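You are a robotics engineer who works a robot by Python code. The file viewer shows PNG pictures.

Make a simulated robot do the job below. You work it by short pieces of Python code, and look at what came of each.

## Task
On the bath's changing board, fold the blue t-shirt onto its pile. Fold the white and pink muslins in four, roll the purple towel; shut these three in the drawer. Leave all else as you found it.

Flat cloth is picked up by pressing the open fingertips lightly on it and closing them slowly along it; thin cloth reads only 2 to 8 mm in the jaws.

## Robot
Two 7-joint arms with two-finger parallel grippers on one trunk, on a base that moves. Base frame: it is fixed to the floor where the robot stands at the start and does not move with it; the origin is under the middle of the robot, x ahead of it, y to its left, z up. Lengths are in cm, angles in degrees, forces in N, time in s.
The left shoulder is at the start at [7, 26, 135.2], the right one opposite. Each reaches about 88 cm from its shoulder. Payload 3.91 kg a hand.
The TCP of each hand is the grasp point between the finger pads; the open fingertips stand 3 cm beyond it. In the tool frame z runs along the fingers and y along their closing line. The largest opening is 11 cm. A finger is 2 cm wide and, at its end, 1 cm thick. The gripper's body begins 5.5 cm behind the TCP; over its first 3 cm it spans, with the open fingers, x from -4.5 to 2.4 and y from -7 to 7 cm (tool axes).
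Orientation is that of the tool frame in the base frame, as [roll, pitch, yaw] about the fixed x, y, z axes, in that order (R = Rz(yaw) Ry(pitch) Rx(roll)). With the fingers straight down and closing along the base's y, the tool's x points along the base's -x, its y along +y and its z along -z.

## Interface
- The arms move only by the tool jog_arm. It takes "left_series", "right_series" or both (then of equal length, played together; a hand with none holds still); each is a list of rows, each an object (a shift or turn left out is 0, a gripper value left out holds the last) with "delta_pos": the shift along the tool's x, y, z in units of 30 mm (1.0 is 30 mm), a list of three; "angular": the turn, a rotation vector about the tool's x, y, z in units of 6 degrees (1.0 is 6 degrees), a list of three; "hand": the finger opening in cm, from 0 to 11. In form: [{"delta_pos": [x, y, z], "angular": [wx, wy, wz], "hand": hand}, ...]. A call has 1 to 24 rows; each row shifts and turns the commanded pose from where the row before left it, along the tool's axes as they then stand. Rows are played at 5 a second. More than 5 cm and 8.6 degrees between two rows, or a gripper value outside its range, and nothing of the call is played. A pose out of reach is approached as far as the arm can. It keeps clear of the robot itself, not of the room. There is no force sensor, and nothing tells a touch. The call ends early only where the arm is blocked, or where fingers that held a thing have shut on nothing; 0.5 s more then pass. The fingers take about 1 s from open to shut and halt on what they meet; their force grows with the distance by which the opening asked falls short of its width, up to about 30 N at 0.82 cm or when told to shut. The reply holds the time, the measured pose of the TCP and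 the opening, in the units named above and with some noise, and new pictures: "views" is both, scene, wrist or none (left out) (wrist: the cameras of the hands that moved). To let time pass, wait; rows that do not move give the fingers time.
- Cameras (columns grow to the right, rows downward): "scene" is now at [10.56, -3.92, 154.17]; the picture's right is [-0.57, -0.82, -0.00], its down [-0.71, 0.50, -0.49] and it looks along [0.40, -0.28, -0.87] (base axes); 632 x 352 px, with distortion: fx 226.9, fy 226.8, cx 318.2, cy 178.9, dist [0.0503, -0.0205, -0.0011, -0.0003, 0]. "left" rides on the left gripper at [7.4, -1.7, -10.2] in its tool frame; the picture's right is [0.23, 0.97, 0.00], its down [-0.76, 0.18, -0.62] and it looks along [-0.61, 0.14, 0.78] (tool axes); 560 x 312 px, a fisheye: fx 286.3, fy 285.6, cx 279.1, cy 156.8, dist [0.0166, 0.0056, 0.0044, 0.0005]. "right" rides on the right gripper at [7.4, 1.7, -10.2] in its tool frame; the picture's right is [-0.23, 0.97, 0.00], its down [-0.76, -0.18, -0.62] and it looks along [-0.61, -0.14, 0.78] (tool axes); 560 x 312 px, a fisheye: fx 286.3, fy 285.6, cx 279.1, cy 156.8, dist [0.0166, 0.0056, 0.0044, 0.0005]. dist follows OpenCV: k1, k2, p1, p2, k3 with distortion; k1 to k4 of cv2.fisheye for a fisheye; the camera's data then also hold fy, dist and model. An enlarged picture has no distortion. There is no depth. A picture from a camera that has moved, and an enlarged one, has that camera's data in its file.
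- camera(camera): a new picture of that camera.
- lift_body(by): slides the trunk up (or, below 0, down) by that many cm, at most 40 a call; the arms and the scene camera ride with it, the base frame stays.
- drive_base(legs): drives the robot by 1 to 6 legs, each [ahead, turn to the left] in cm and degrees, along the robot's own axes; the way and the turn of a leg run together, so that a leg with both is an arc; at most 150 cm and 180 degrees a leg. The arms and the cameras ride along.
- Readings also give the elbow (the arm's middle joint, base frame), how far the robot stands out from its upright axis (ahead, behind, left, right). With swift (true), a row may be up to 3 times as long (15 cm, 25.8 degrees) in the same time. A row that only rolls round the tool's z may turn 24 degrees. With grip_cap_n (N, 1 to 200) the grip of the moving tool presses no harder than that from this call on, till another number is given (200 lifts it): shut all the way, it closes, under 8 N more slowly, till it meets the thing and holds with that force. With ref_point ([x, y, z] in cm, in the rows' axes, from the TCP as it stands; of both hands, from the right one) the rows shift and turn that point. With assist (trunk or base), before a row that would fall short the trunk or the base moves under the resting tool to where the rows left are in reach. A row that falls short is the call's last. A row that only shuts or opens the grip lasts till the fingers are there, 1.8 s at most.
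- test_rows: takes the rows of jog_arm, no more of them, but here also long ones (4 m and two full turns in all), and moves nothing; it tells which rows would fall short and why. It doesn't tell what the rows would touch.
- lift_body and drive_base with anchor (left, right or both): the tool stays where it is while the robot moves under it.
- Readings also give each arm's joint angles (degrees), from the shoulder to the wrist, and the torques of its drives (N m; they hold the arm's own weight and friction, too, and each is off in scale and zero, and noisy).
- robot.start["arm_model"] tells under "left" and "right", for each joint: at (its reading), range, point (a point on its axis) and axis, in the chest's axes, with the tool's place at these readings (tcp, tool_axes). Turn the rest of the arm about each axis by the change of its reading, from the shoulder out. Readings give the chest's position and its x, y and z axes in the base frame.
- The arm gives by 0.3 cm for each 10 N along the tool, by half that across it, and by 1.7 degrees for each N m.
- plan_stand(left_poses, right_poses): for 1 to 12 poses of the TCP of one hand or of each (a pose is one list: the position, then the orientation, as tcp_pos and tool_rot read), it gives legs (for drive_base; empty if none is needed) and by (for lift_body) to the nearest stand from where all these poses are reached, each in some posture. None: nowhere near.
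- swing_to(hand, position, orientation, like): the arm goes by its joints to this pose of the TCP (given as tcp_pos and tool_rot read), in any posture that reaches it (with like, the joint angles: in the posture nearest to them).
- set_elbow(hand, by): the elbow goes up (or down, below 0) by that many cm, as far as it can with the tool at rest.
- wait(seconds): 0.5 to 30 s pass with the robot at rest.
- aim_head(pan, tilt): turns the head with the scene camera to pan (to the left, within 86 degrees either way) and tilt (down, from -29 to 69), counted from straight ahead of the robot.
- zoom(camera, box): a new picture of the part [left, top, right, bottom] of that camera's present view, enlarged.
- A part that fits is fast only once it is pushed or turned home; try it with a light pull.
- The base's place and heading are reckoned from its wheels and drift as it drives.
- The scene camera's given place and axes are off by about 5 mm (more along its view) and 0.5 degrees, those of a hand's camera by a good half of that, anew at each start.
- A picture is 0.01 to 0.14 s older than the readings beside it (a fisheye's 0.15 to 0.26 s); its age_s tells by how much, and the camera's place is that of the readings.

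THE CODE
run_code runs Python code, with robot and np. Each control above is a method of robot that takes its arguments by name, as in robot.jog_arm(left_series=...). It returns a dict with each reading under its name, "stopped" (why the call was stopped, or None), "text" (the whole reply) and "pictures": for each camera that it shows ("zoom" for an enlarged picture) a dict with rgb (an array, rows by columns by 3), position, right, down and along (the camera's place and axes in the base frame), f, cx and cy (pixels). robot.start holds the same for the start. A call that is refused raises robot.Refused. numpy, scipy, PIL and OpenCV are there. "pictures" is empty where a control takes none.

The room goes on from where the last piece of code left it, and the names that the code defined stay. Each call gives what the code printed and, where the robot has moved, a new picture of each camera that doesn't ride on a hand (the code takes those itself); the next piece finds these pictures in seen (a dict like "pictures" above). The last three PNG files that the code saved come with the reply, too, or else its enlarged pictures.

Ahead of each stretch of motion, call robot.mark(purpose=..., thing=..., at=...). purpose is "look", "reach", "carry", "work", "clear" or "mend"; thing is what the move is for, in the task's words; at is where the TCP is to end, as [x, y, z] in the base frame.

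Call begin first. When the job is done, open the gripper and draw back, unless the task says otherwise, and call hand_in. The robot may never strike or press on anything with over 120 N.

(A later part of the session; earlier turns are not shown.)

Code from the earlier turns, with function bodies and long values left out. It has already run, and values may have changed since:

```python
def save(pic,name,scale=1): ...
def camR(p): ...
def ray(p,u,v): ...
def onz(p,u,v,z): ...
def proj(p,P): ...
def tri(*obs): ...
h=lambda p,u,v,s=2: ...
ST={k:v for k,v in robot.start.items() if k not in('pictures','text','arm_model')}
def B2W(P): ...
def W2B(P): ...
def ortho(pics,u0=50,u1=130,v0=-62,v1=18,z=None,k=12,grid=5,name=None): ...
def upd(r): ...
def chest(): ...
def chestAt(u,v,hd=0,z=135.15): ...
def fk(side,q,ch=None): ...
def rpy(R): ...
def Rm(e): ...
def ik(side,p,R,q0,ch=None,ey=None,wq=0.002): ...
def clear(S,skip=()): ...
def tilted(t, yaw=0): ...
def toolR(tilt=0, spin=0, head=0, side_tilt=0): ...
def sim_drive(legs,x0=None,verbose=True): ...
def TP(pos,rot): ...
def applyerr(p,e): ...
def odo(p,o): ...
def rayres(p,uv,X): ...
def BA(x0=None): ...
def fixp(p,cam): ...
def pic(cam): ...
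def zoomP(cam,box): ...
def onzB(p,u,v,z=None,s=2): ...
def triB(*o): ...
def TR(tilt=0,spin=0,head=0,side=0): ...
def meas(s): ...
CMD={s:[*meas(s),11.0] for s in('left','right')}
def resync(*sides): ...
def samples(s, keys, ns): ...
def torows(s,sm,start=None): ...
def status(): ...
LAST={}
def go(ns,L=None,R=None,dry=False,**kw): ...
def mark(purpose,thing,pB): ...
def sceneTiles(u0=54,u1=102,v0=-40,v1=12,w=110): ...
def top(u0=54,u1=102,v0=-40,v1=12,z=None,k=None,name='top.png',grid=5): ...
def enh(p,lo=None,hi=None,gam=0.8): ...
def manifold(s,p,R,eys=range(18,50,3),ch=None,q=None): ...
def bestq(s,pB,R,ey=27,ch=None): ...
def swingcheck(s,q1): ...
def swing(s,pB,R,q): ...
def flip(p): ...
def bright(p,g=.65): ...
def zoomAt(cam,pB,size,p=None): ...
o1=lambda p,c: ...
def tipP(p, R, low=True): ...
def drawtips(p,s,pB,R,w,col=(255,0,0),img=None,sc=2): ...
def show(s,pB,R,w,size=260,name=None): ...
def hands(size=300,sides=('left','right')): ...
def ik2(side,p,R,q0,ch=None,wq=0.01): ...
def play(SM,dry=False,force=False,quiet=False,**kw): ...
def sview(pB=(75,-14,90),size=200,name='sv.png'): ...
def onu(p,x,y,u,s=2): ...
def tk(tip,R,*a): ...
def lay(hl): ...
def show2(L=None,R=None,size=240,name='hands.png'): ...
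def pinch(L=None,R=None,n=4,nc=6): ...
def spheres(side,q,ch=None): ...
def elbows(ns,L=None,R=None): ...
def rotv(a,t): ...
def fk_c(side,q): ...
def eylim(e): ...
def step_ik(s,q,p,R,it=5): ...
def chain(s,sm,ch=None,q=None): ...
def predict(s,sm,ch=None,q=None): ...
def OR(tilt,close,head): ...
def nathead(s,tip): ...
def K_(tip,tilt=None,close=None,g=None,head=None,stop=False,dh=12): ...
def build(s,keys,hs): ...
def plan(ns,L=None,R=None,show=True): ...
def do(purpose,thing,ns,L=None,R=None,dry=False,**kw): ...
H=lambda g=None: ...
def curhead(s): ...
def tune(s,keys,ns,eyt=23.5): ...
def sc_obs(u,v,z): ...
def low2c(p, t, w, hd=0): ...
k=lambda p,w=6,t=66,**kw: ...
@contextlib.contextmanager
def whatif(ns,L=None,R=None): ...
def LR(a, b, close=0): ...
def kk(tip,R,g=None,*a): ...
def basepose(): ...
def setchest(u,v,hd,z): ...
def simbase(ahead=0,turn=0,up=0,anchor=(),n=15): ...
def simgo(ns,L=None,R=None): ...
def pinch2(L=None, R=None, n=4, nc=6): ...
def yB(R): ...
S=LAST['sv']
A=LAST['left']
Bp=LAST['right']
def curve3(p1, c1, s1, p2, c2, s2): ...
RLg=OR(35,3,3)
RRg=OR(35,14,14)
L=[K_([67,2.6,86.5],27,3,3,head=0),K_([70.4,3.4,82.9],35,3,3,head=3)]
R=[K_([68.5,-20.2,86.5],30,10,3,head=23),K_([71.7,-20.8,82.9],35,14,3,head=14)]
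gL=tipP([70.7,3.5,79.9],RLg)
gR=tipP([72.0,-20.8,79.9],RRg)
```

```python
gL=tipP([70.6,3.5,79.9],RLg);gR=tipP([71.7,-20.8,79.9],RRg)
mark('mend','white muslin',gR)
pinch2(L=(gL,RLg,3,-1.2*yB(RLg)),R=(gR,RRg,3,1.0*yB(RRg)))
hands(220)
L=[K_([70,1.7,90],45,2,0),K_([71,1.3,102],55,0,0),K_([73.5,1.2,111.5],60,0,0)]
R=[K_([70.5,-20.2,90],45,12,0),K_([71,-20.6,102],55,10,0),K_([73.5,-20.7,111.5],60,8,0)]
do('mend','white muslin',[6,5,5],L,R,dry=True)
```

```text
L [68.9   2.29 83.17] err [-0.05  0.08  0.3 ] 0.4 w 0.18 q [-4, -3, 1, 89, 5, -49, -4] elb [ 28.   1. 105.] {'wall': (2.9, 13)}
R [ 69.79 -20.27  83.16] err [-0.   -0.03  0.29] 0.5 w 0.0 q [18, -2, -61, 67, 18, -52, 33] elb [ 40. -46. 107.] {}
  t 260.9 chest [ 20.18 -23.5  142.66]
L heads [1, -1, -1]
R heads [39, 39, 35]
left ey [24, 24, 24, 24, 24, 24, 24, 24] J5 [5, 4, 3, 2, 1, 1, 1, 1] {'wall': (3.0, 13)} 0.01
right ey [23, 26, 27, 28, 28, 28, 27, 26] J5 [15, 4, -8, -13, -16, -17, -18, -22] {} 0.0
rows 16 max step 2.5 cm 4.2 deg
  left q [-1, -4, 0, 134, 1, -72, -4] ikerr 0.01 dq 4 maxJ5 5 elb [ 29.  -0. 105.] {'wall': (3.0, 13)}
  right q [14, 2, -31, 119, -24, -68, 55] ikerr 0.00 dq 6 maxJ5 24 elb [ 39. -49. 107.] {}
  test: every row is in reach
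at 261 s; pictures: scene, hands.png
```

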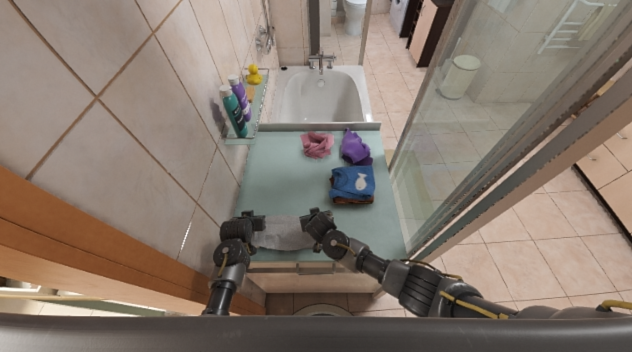

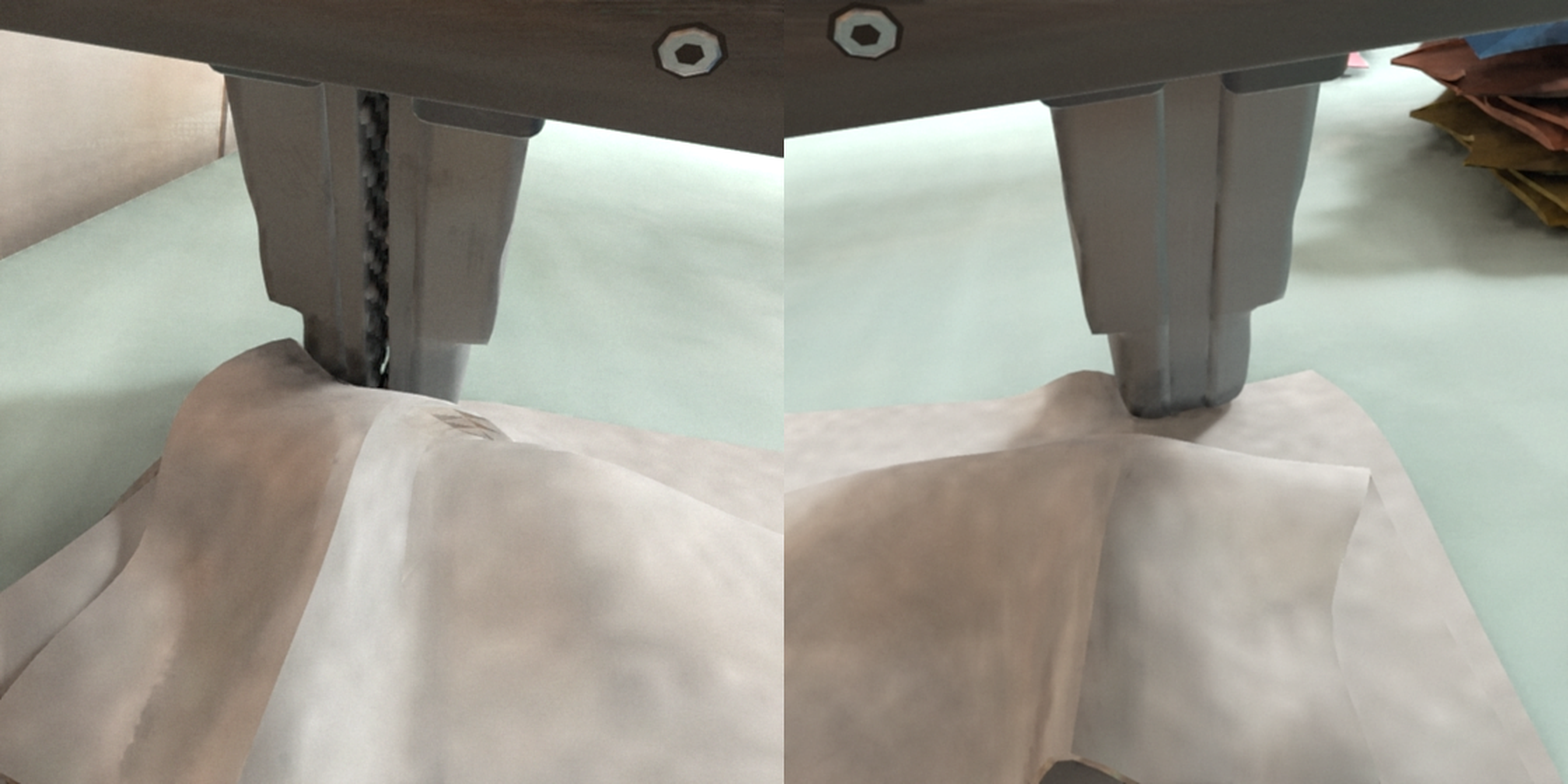

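```python
do('mend','white muslin',[2,3],None,[K_([71.6,-19.6,81.6],35,14,0.5,head=14),K_([71.3,-19.2,82.6],35,14,3.8,head=14)])
gR=tipP([71.5,-19.2,79.9],RRg)
show2(None,(gR,RRg,3.8),200)
```

```text
R heads [14, 14]
right ey [22, 23, 23] J5 [17, 18, 19] {} 0.01
rows 5 max step 0.9 cm 0.0 deg
  right q [19, -1, -62, 72, 19, -57, 32] ikerr 0.01 dq 2 maxJ5 19 elb [ 41. -46. 107.] {}
  test: every row is in reach
L [68.93  2.29 83.17] err [-0.02  0.08  0.3 ] 0.3 w 0.18 q [-4, -3, 1, 89, 5, -49, -4] elb [ 28.   1. 105.] {'wall': (2.9, 13)}
R [ 69.57 -19.68  85.63] err [-0.06 -0.06  0.06] 0.3 w 3.8 q [19, 0, -63, 73, 19, -58, 33] elb [ 41. -46. 107.] {}
  t 262.4 chest [ 20.25 -23.48 142.62]
at 262 s; pictures: scene, hands.png
```

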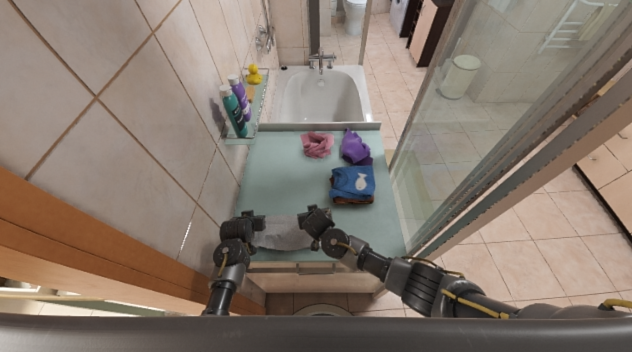

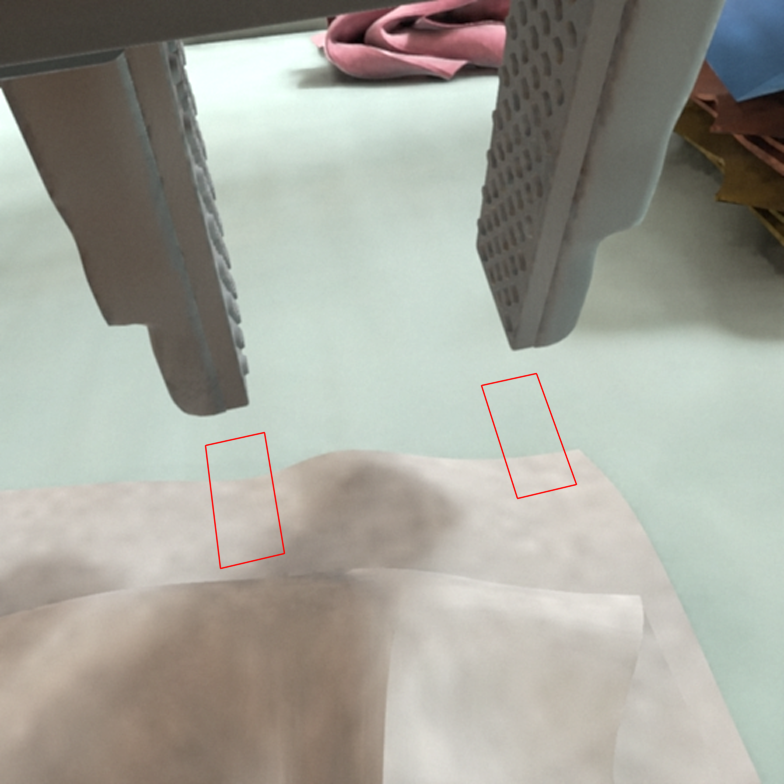

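```python
gR=tipP([71.1,-19.2,79.88],RRg)
mark('mend','white muslin',gR)
pinch2(R=(gR,RRg,3.8,0.3*yB(RRg)),n=3,nc=7)
hands(220)
```

```text
L [68.91  2.29 83.17] err [-0.04  0.07  0.3 ] 0.4 w 0.18 q [-4, -3, 1, 89, 5, -49, -4] elb [ 28.   1. 105.] {'wall': (2.9, 13)}
R [ 69.39 -19.33  83.15] err [ 0.03 -0.    0.3 ] 0.5 w 0.16 q [19, -2, -64, 67, 19, -53, 34] elb [ 41. -45. 107.] {}
  t 266.5 chest [ 20.19 -23.49 142.61]
at 267 s; pictures: scene, hands.png
```

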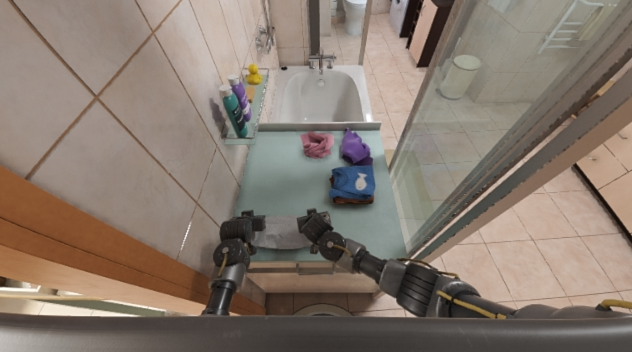

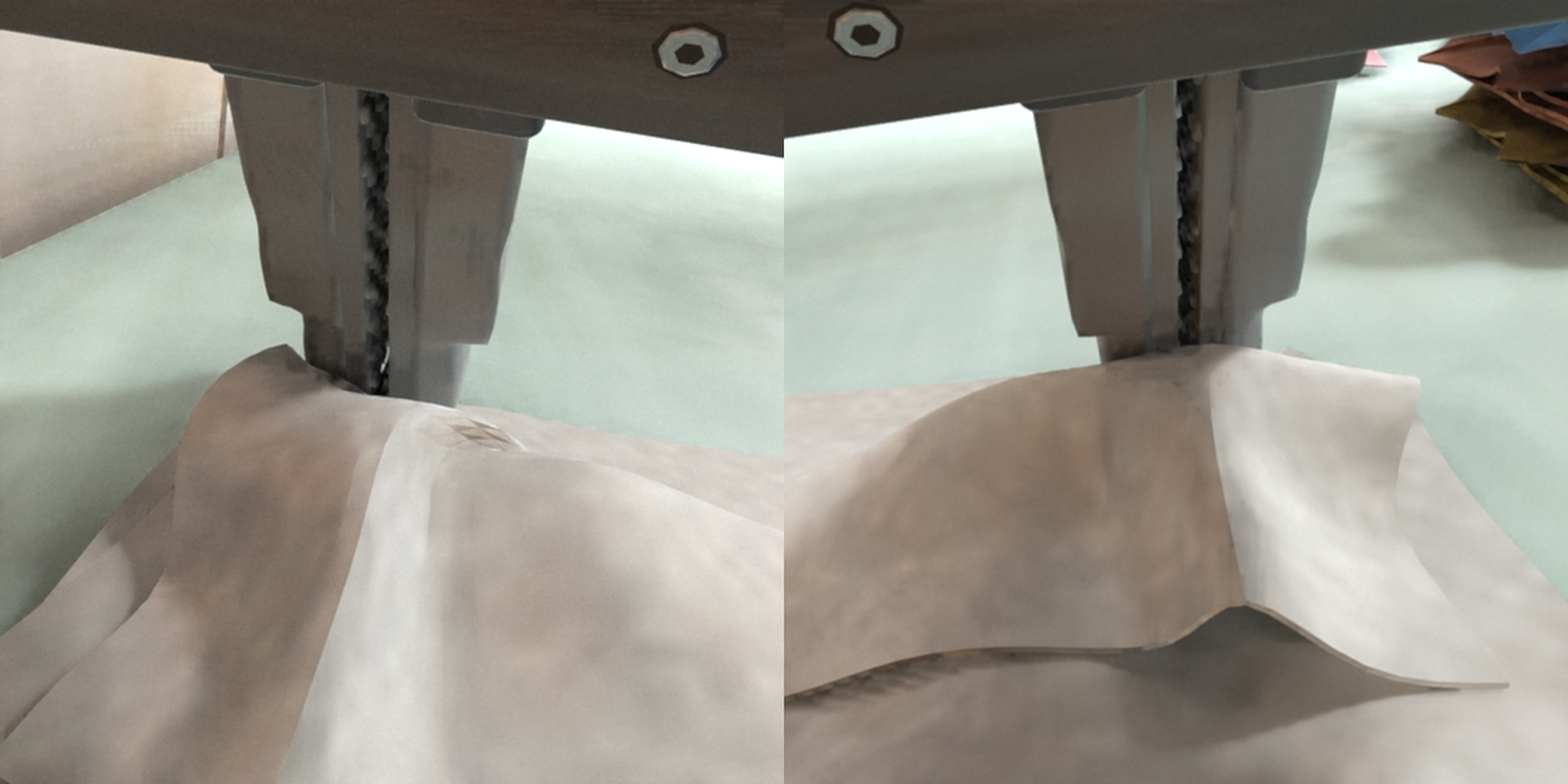

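```python
L=[K_([70,1.5,90],45,2,0),K_([71,1.0,102],55,0,0),K_([74,0.8,111.5],60,0,0)]
R=[K_([70.3,-19.4,90],45,18,0),K_([71,-19.8,102],55,22,0),K_([74,-20.0,111.5],60,24,0)]
do('mend','white muslin',[6,6,6],L,R)
sview((70,-10,95),170)
a=bright(flip(pic('left')),.9);b=bright(flip(pic('right')),.9)
save(np.vstack([a,b]),'full.png',1.8)
```

```text
L heads [0, -1, -2]
R heads [46, 42, 36]
left ey [24, 24, 24, 24, 24, 24, 24, 24, 24] J5 [5, 4, 3, 2, 2, 1, 1, 1, 1] {'wall': (3.1, 13)} 0.01
right ey [23, 26, 27, 28, 29, 29, 29, 28, 28] J5 [14, -1, -18, -24, -24, -24, -23, -24, -26] {} 0.0
rows 18 max step 2.0 cm 5.0 deg
  left q [-1, -4, 0, 133, 1, -72, -3] ikerr 0.01 dq 4 maxJ5 5 elb [ 30.  -0. 105.] {'wall': (3.1, 13)}
  right q [18, 5, -35, 118, -26, -67, 47] ikerr 0.00 dq 9 maxJ5 26 elb [ 41. -51. 108.] {}
  test: every row is in reach
L [ 71.41   0.94 113.8 ] err [0.01 0.06 0.02] 0.3 w 0.18 q [-1, -4, 0, 133, 3, -72, -4] elb [ 30.   0. 105.] {}
R [ 71.89 -21.5  113.81] err [-0.01  0.03  0.05] 0.2 w 0.16 q [19, 6, -36, 118, -25, -67, 47] elb [ 42. -51. 108.] {}
  t 270.6 chest [ 20.3  -23.42 142.65]
at 272 s; pictures: scene, sv.png, full.png
```

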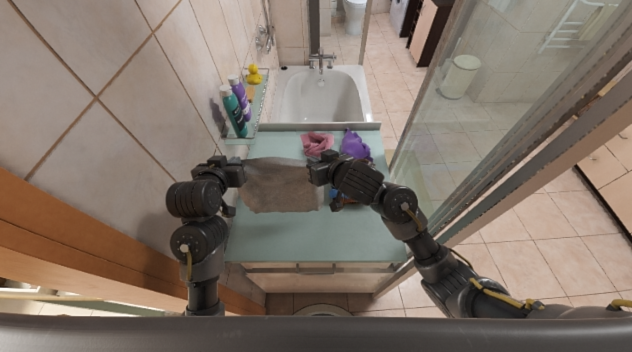

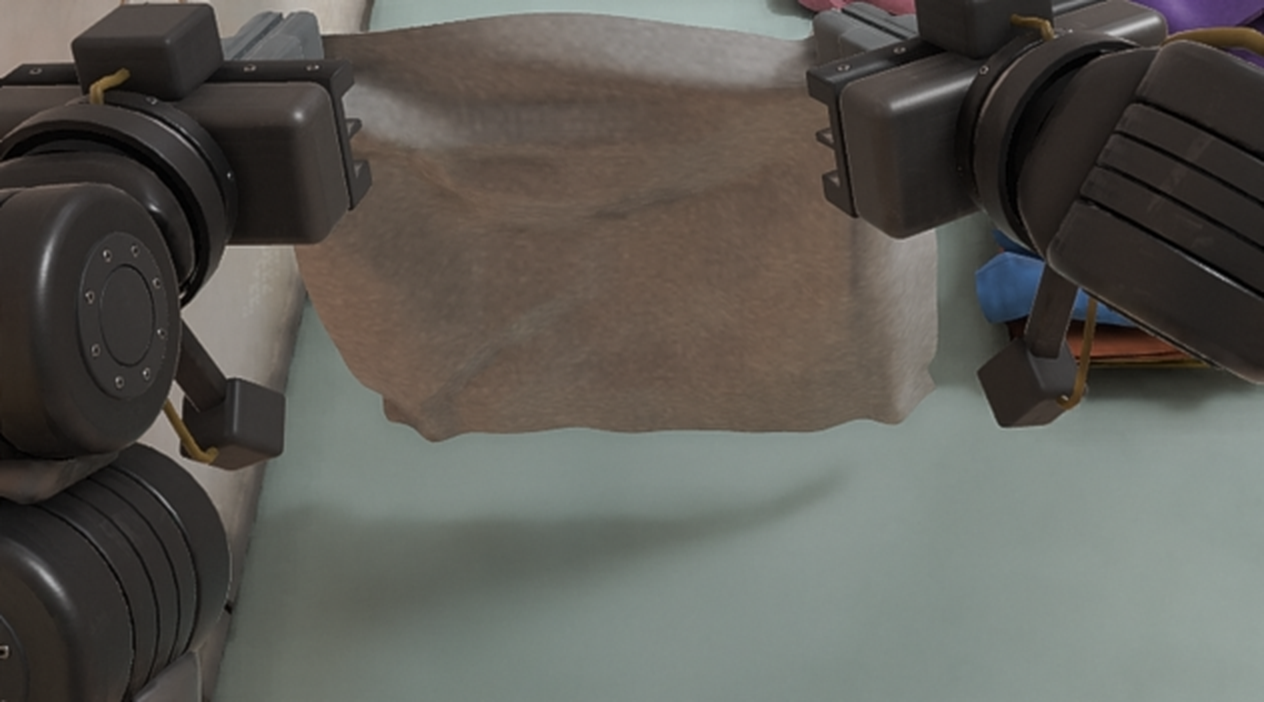

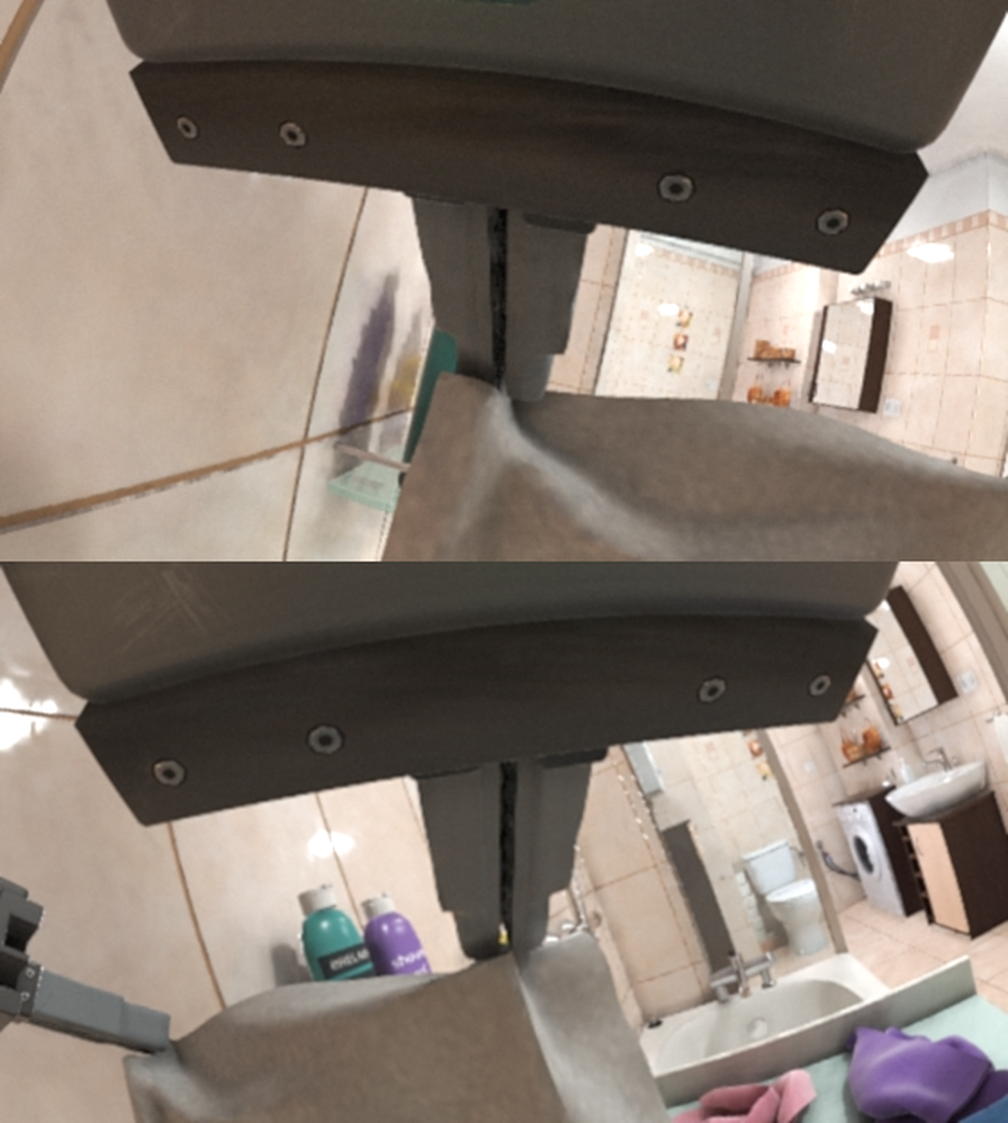

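```python
S=LAST['sv']
for x,y in((386,415),(435,441),(640,432),(897,424),(935,387)):
    print([onzB(S,x,y,zz).round(1) for zz in(81,83,86)])
L=[K_([72.5,0.8,108.5],58,0,0),K_([63.5,0.8,101],52,0,0),K_([54,0.8,94],45,0,0)]
R=[K_([72.5,-20,108.5],58,24,0),K_([63.5,-20,101],52,24,0),K_([54,-20,94],45,22,0)]
do('work','white muslin',[3,6,6],L,R,dry=True)
```

```text
[array([73.9,  5.5, 81. ]), array([72.9,  4.7, 83. ]), array([71.4,  3.7, 86. ])]
[array([72.4,  2.6, 81. ]), array([71.4,  2. , 83. ]), array([70.,  1., 86.])]
[array([72.9, -8.2, 81. ]), array([71.9, -8.6, 83. ]), array([70.4, -9.1, 86. ])]
[array([ 73.3, -21.8,  81. ]), array([ 72.3, -21.8,  83. ]), array([ 70.8, -21.8,  86. ])]
[array([ 75.5, -23.8,  81. ]), array([ 74.4, -23.8,  83. ]), array([ 72.8, -23.7,  86. ])]
L heads [-1, -1, -1]
R heads [47, 44, 48]
left ey [23, 22, 23, 23, 24, 24, 24, 24] J5 [3, 4, 3, 2, 2, 2, 1, 1] {} 0.0
right ey [27, 27, 27, 27, 28, 28, 28, 29] J5 [-40, -55, -50, -37, -22, -13, -8, -5] {} 0.0
rows 15 max step 2.3 cm 4.8 deg
  left q [-37, -3, -1, 132, 1, -50, -3] ikerr 0.00 dq 3 maxJ5 4 elb [  7.   1. 110.] {}
  right q [-13, 7, -41, 119, -5, -60, 23] ikerr 0.00 dq 15 maxJ5 55 elb [ 21. -52. 105.] {}
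  test: every row is in reach
at 272 s; pictures: scene
```

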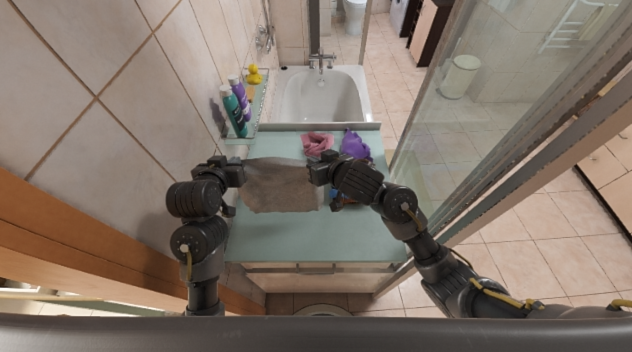

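```python
L=[K_([76,0.8,109.2],56,0,0),K_([66.5,0.8,102],50,0,0),K_([54,0.8,94],42,0,0)]
for hs,ts in(((38,42,50),(56,50,42)),((40,48,55),(58,55,45)),((38,46,56),(56,48,38)),((36,38,42),(58,54,48))):
    R=[K_([76,-20,109.2],ts[0],24,0,head=hs[0]),K_([66.5,-20,102],ts[1],24,0,head=hs[1]),K_([54,-20,94],ts[2],22,0,head=hs[2])]
    plan([4,6,7],None,R)
```

```text
R heads [38, 42, 50]
right ey [27, 26, 26, 27, 28, 30, 31, 32, 32] J5 [-30, -38, -41, -39, -32, -25, -19, -12, -8] {} 0.01
R heads [40, 48, 55]
right ey [27, 27, 27, 28, 29, 30, 30, 30, 30] J5 [-30, -37, -41, -41, -39, -36, -33, -30, -27] {} 0.0
R heads [38, 46, 56]
right ey [27, 27, 26, 26, 26, 27, 27, 28, 28] J5 [-29, -37, -43, -48, -51, -52, -52, -48, -45] {} 0.0
R heads [36, 38, 42]
right ey [28, 28, 28, 29, 31, 32, 32, 32, 33] J5 [-27, -27, -25, -17, -5, 6, 15, 21, 23] {} 0.01
at 272 s; pictures: none, as the robot has not moved
```

```python
for hs,ts in(((38,46,54),(55,45,34)),((38,45,50),(54,42,30)),((40,48,58),(55,45,36))):
    R=[K_([76,-20,109.2],ts[0],24,0,head=hs[0]),K_([66.5,-20,102],ts[1],22,0,head=hs[1]),K_([54,-20,94],ts[2],20,0,head=hs[2])]
    _,KR=plan([4,6,7],None,R)
    with whatif([4,6,7],None,KR):
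        R2=[K_([58,-20,91.5],34,18,0),K_([66,-20,88],35,16,0),K_([71.3,-20,81.5],35,14,0,head=18)]
        plan([4,5,5],None,R2)
```

```text
R heads [38, 46, 54]
right ey [27, 26, 25, 24, 24, 23, 24, 25, 27] J5 [-30, -40, -48, -56, -64, -68, -68, -62, -55] {} 0.0
R heads [59, 43, 18]
right ey [26, 25, 26, 28, 28, 28, 26] J5 [-57, -60, -52, -36, -20, -5, 7] {} 0.0
R heads [38, 45, 50]
right ey [27, 26, 24, 22, 20, 24, 27, 29, 29] J5 [-31, -43, -52, -64, -78, -83, -83, -83, -83] {} 0.01
R heads [55, 33, 18]
right ey [31, 34, 34, 34, 32, 31, 28] J5 [-70, -50, -40, -26, -14, -8, -4] {'post': (-0.9, 5), 'glass': (2.4, 5)} 0.01
R heads [40, 48, 58]
right ey [27, 26, 25, 24, 24, 24, 25, 25, 26] J5 [-32, -45, -54, -62, -69, -72, -72, -67, -61] {} 0.0
R heads [56, 42, 18]
right ey [26, 26, 27, 28, 29, 28, 26] J5 [-59, -54, -45, -32, -19, -5, 6] {} 0.0
at 272 s; pictures: none, as the robot has not moved
```

```python
L=[K_([76,0.8,109.2],56,0,0,head=-1),K_([66.5,0.8,102],49,0,0,head=-1),K_([54,0.8,94],40,0,0,head=-2)]
R=[K_([76,-20,109.2],56,24,0,head=38),K_([66.5,-20,102],48,22,0,head=46),K_([54,-20,94],38,20,0,head=55)]
do('work','white muslin',[4,6,7],L,R)
top(48,84,-30,12)
hands(300)
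```

```text
L heads [-1, -1, -2]
R heads [38, 46, 55]
left ey [22, 20, 20, 20, 21, 22, 23, 25, 25] J5 [4, 15, 20, 16, 10, 7, 5, 4, 4] {} 0.01
right ey [27, 27, 26, 26, 26, 26, 27, 28, 29] J5 [-29, -37, -43, -48, -52, -52, -50, -45, -41] {} 0.0
rows 17 max step 2.5 cm 2.1 deg
  left q [-34, -1, -3, 133, 4, -59, -3] ikerr 0.01 dq 7 maxJ5 20 elb [  9.   2. 110.] {}
  right q [-5, 7, -36, 118, -41, -69, 60] ikerr 0.00 dq 4 maxJ5 52 elb [ 26. -52. 105.] {}
  test: every row is in reach
L [52.1   0.86 96.94] err [ 0.03 -0.01  0.06] 0.3 w 0.18 q [-34, -1, -3, 133, 3, -59, -2] elb [  9.   2. 110.] {}
R [ 52.95 -21.54  96.84] err [ 0.01 -0.03  0.02] 0.3 w 0.16 q [-6, 7, -36, 118, -38, -69, 58] elb [ 26. -52. 105.] {}
  t 276.3 chest [ 20.36 -23.47 142.71]
at 276 s; pictures: scene, top.png, hands.png
```

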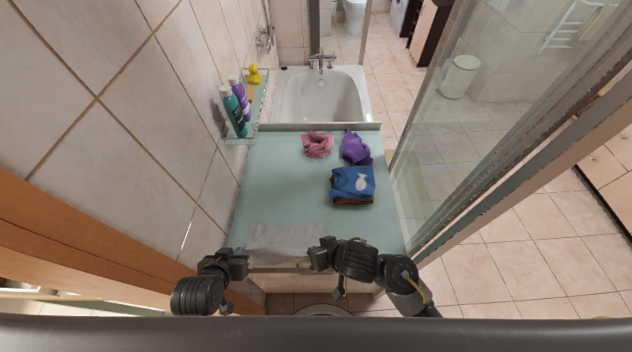

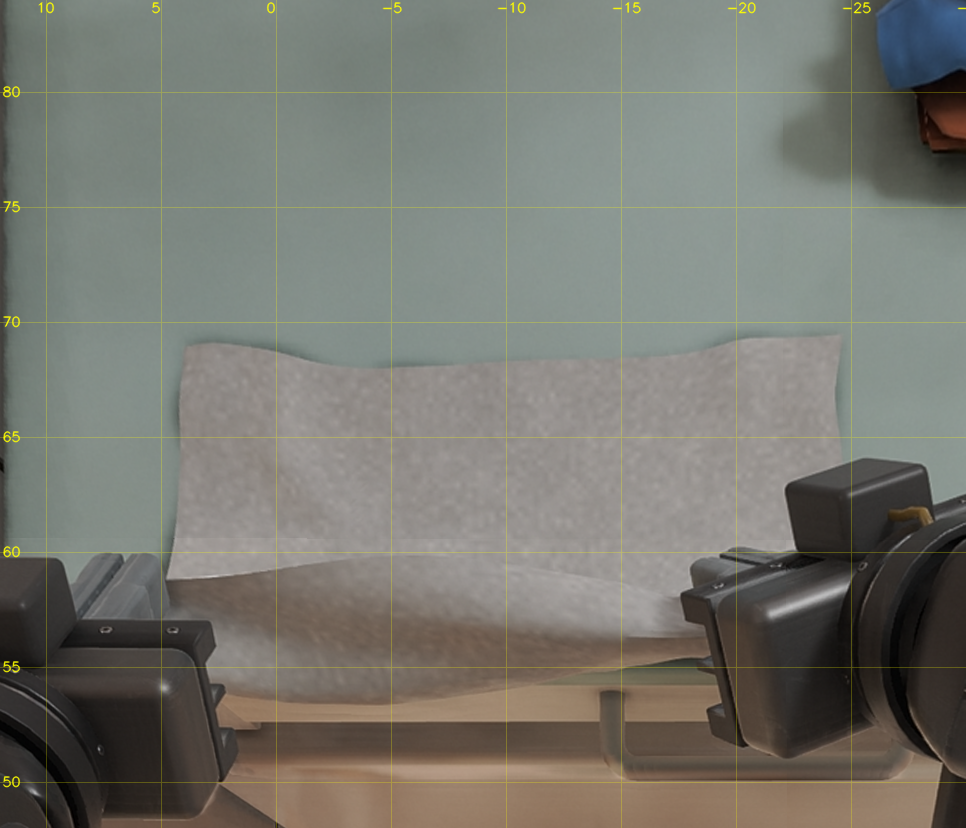

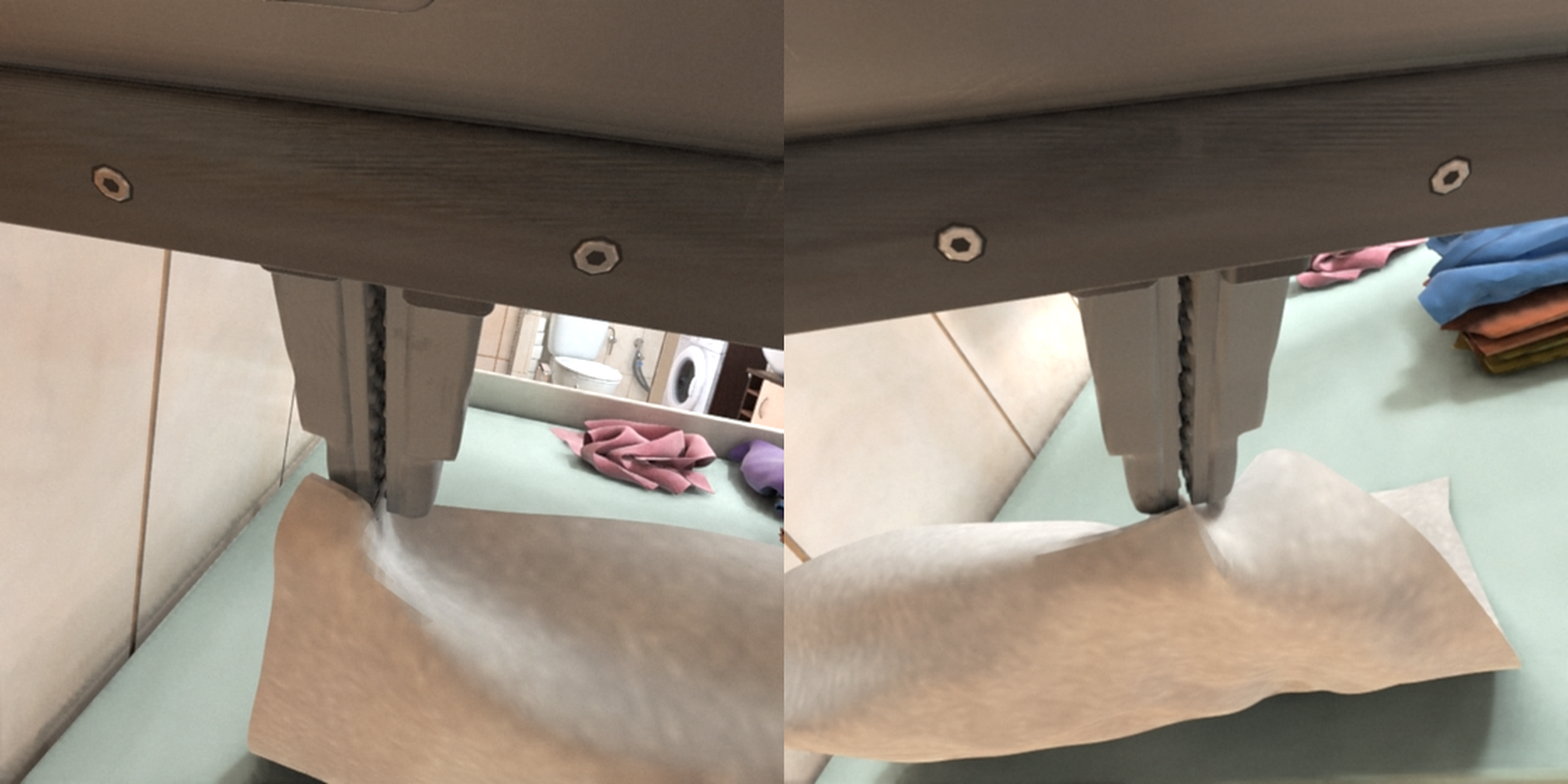

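```python
L=[K_([59.5,0.5,92.5],38,0,0),K_([65,0.3,88],36,1,0),K_([68.5,0.2,81.3],35,2,0)]
R=[K_([59.5,-20.3,92.5],36,18,0),K_([65,-20.5,88],35,16,0),K_([68.7,-20.6,81.3],35,14,0,head=18)]
do('work','white muslin',[4,5,6],L,R)
top(48,84,-30,12)
hands(300)
```

```text
L heads [-2, -2, -2]
R heads [48, 43, 18]
left ey [25, 24, 24, 24, 24, 24, 24, 24] J5 [4, 5, 5, 4, 3, 2, 2, 1] {} 0.01
right ey [28, 28, 28, 28, 28, 28, 28, 26] J5 [-38, -32, -27, -24, -19, -7, 7, 15] {} 0.0
rows 15 max step 1.7 cm 3.1 deg
  left q [-8, -4, 1, 94, 1, -51, -2] ikerr 0.01 dq 3 maxJ5 6 elb [ 25.   0. 105.] {}
  right q [18, 5, -67, 77, 15, -56, 42] ikerr 0.00 dq 8 maxJ5 38 elb [ 40. -50. 107.] {}
  test: every row is in reach
L [66.76  0.31 84.29] err [-0.02  0.04  0.02] 0.2 w 0.18 q [-8, -3, 0, 95, 1, -52, -1] elb [ 25.   0. 105.] {}
R [ 67.06 -21.12  84.31] err [-0.01  0.01  0.04] 0.2 w 0.16 q [19, 5, -67, 77, 14, -57, 42] elb [ 40. -50. 107.] {}
  t 279.9 chest [ 20.32 -23.43 142.65]
at 280 s; pictures: scene, top.png, hands.png
```

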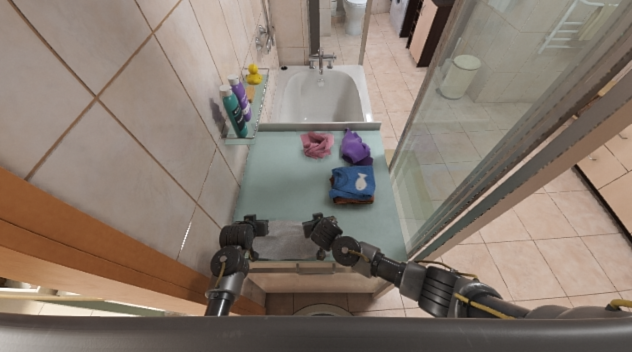

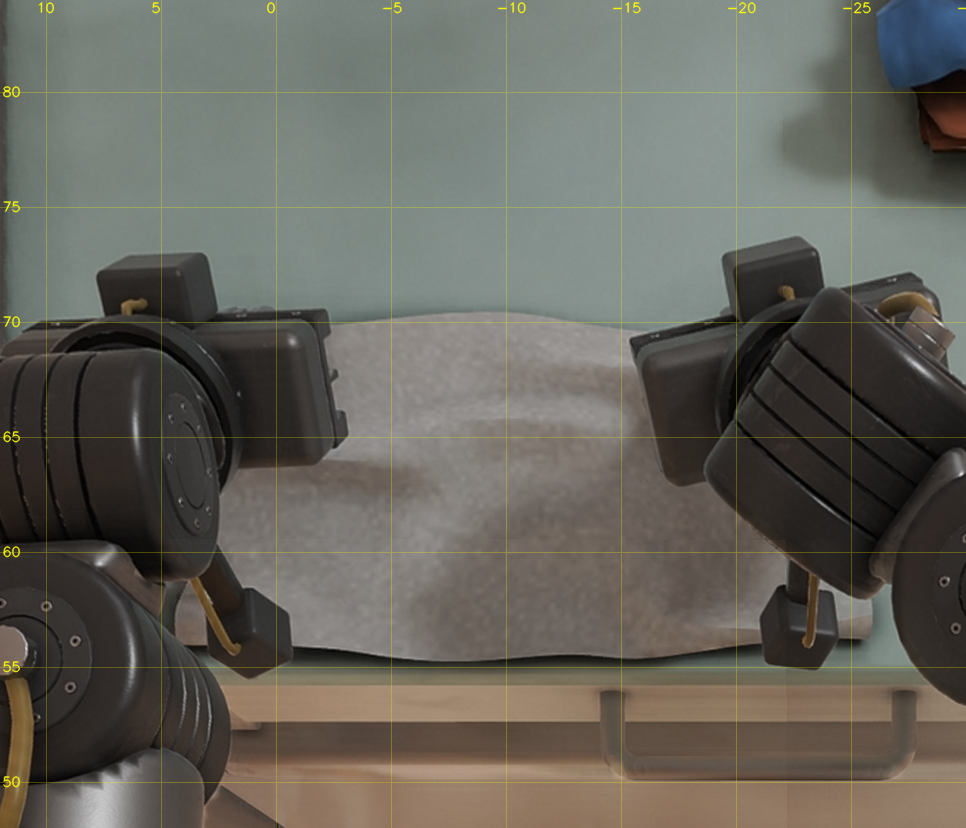

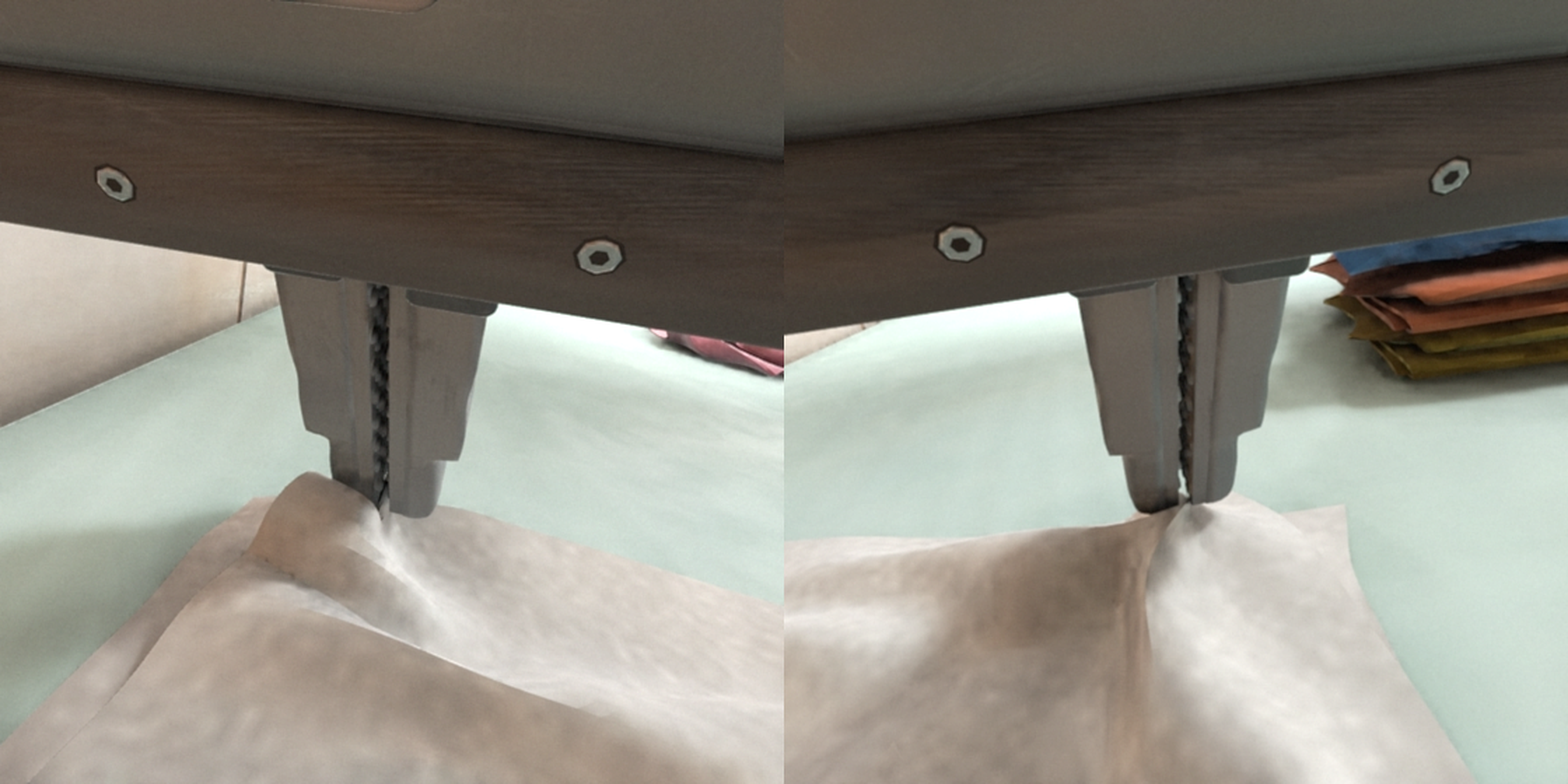

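```python
print(onzB(LAST['left'],255,498,79.9,1.4).round(1),onzB(LAST['right'],559,505,79.9,1.4).round(1))
```

```text
[68.8  3.7 79.9] [ 69.5 -24.6  79.9]
at 280 s; pictures: none, as the robot has not moved
```

```python
L=[K_([68.9,0.2,80.55],35,2,0,head=0,stop=True),K_([68.9,1.3,80.5],35,2,3,head=0,stop=True),K_([66,0.5,87],38,0,3.5,head=-2)]
R=[K_([68.8,-20.6,80.55],35,14,0,head=16,stop=True),K_([69.1,-21.9,80.5],35,14,3.4,head=16,stop=True),K_([65,-24,87],38,12,3.5,head=20)]
do('clear','white muslin',[2,4,5],L,R)
top(48,84,-32,12)
hands(300)
```

```text
L heads [0, 0, -2]
R heads [16, 16, 20]
left ey [24, 24, 24, 24, 24, 24] J5 [4, 5, 3, 3, 2, 2] {} 0.01
right ey [26, 26, 27, 27, 30, 33] J5 [15, 16, 15, 15, 20, 25] {} 0.0
rows 11 max step 2.2 cm 1.3 deg
  left q [-14, -2, -1, 109, 2, -57, -3] ikerr 0.01 dq 5 maxJ5 5 elb [ 21.   1. 105.] {}
  right q [17, 14, -73, 98, 25, -64, 40] ikerr 0.00 dq 6 maxJ5 25 elb [ 39. -56. 107.] {}
  test: every row is in reach
L [64.14  0.57 89.93] err [-0.02  0.    0.01] 0.3 w 3.36 q [-14, -3, -1, 109, 2, -57, -4] elb [ 21.   1. 105.] {}
R [ 63.25 -24.67  89.89] err [-0.01 -0.04 -0.02] 0.3 w 3.38 q [17, 15, -74, 98, 25, -65, 40] elb [ 39. -56. 107.] {}
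  t 282.7 chest [ 20.36 -23.43 142.67]
at 283 s; pictures: scene, top.png, hands.png
```

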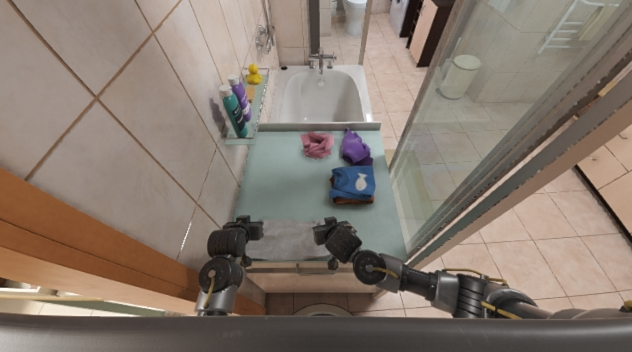

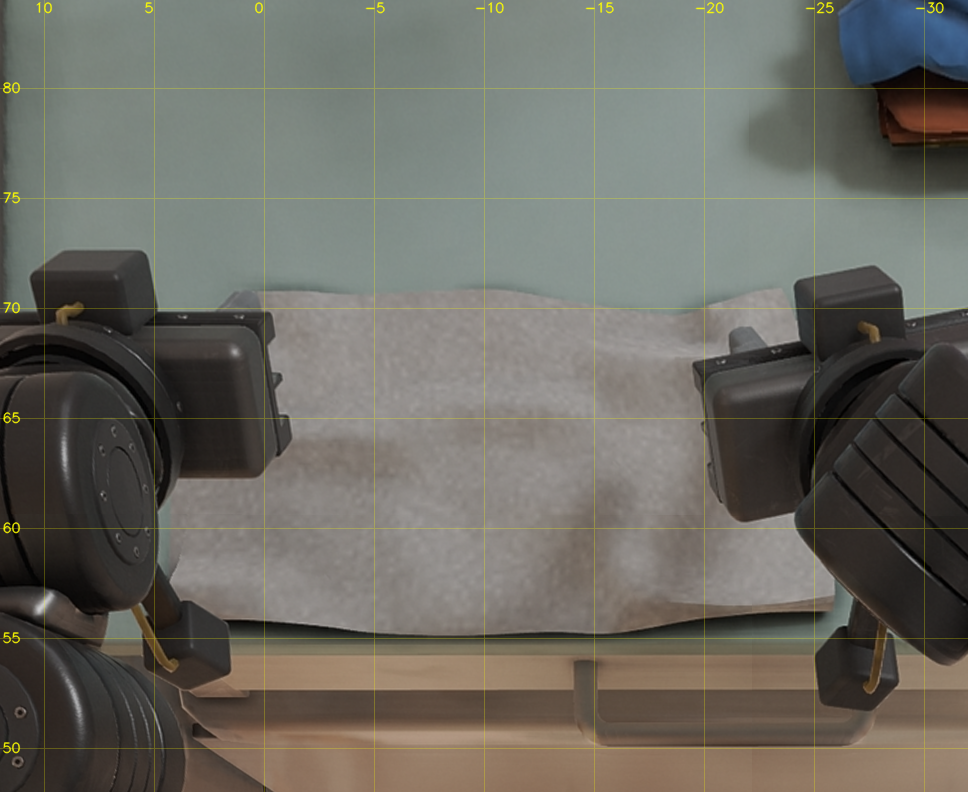

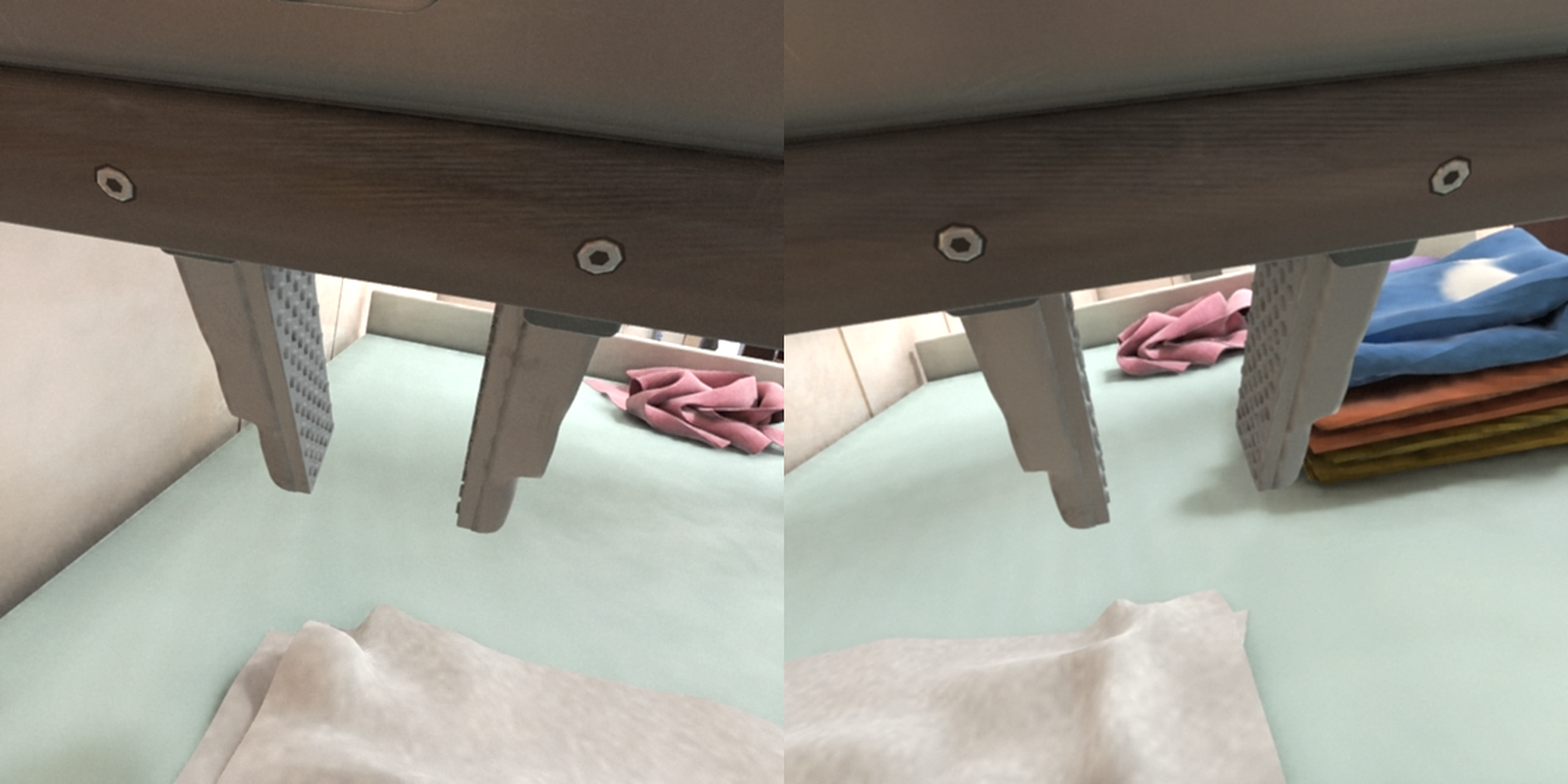

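```python
def probe(s,poses):
    sm=[(B2W(p),R,CMD[s][2]) for p,R in poses]
    t=robot.test_rows(**{s+'_series':torows(s,sm)})['text'];return t
for z in(74,90):
  for u in(40,34,28,22,16,10):
    R_=OR(0,-90,0)
    print(z,u,probe('left',[(np.array([45,-10,95.]),OR(30,-45,-20)),(np.array([42,-23.5,z+3.]),OR(0,-90,0)),(np.array([u,-23.5,z]),R_)])[:230])
print({k:ST[k] for k in ST if 'stand' in k or 'out' in k or 'base' in k})
z=zoomAt('scene',(53,-21,68),230);save(bright(z,.8),'sv.png',2)
```

```text
74 40 every row is in reach
74 34 every row is in reach
74 28 every row is in reach
74 22 left hand would fall short: row 3 (row 3: the arm would meet the robot's body; short by 3.9 cm and 0.0 degrees; another posture of the arm reaches the last pose; with assist the robot looks for a place from which the rows are in r
74 16 left hand would fall short: row 3 (row 3: the arm would meet the robot's body; short by 9.8 cm and 0.0 degrees; no clear posture reaches the last pose from here; it does with the base -10.0 cm ahead and 0.0 to the left; with assis
74 10 left hand would fall short: row 3 (row 3: the arm would meet the robot's body; short by 16.1 cm and 0.0 degrees; no clear posture reaches the last pose from here; it does with the base -20.0 cm ahead and 0.0 to the left; with assi
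90 40 left hand would fall short: row 2, 3 (row 2: the arm would meet the robot's body; short by 12.0 cm and 46.0 degrees; another posture of the arm reaches the last pose; with assist the robot looks for a place from which the rows are
90 34 left hand would fall short: row 2, 3 (row 2: the arm would meet the robot's body; short by 12.0 cm and 46.0 degrees; another posture of the arm reaches the last pose; with assist the robot looks for a place from which the rows are
90 28 left hand would fall short: row 2, 3 (row 2: the arm would meet the robot's body; short by 12.0 cm and 46.0 degrees; no clear posture reaches the last pose from here; it does with the base -20.0 cm ahead and 0.0 to the left and th
90 22 left hand would fall short: row 2, 3 (row 2: the arm would meet the robot's body; short by 12.0 cm and 46.0 degrees; another posture of the arm reaches the last pose; with assist the robot looks for a place from which the rows are
90 16 left hand would fall short: row 2, 3 (row 2: the arm would meet the robot's body; short by 12.0 cm and 46.0 degrees; no clear posture reaches the last pose from here; it does with the base 20.0 cm ahead and 0.0 to the left; with a
90 10 left hand would fall short: row 2, 3 (row 2: the arm would meet the robot's body; short by 12.0 cm and 46.0 degrees; no clear posture reaches the last pose from here; it does with the base -10.0 cm ahead and 0.0 to the left; with 
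{'stands out': [46.0, 28.0, 32.0, 39.0], "left joints allow a turn about the tool's z of": [300.0, -20.0], "right joints allow a turn about the tool's z of": [100.0, -350.0], 'left hand out of reach, approached as far as the arm can': 'row 1'}
at 283 s; pictures: scene, sv.png
```

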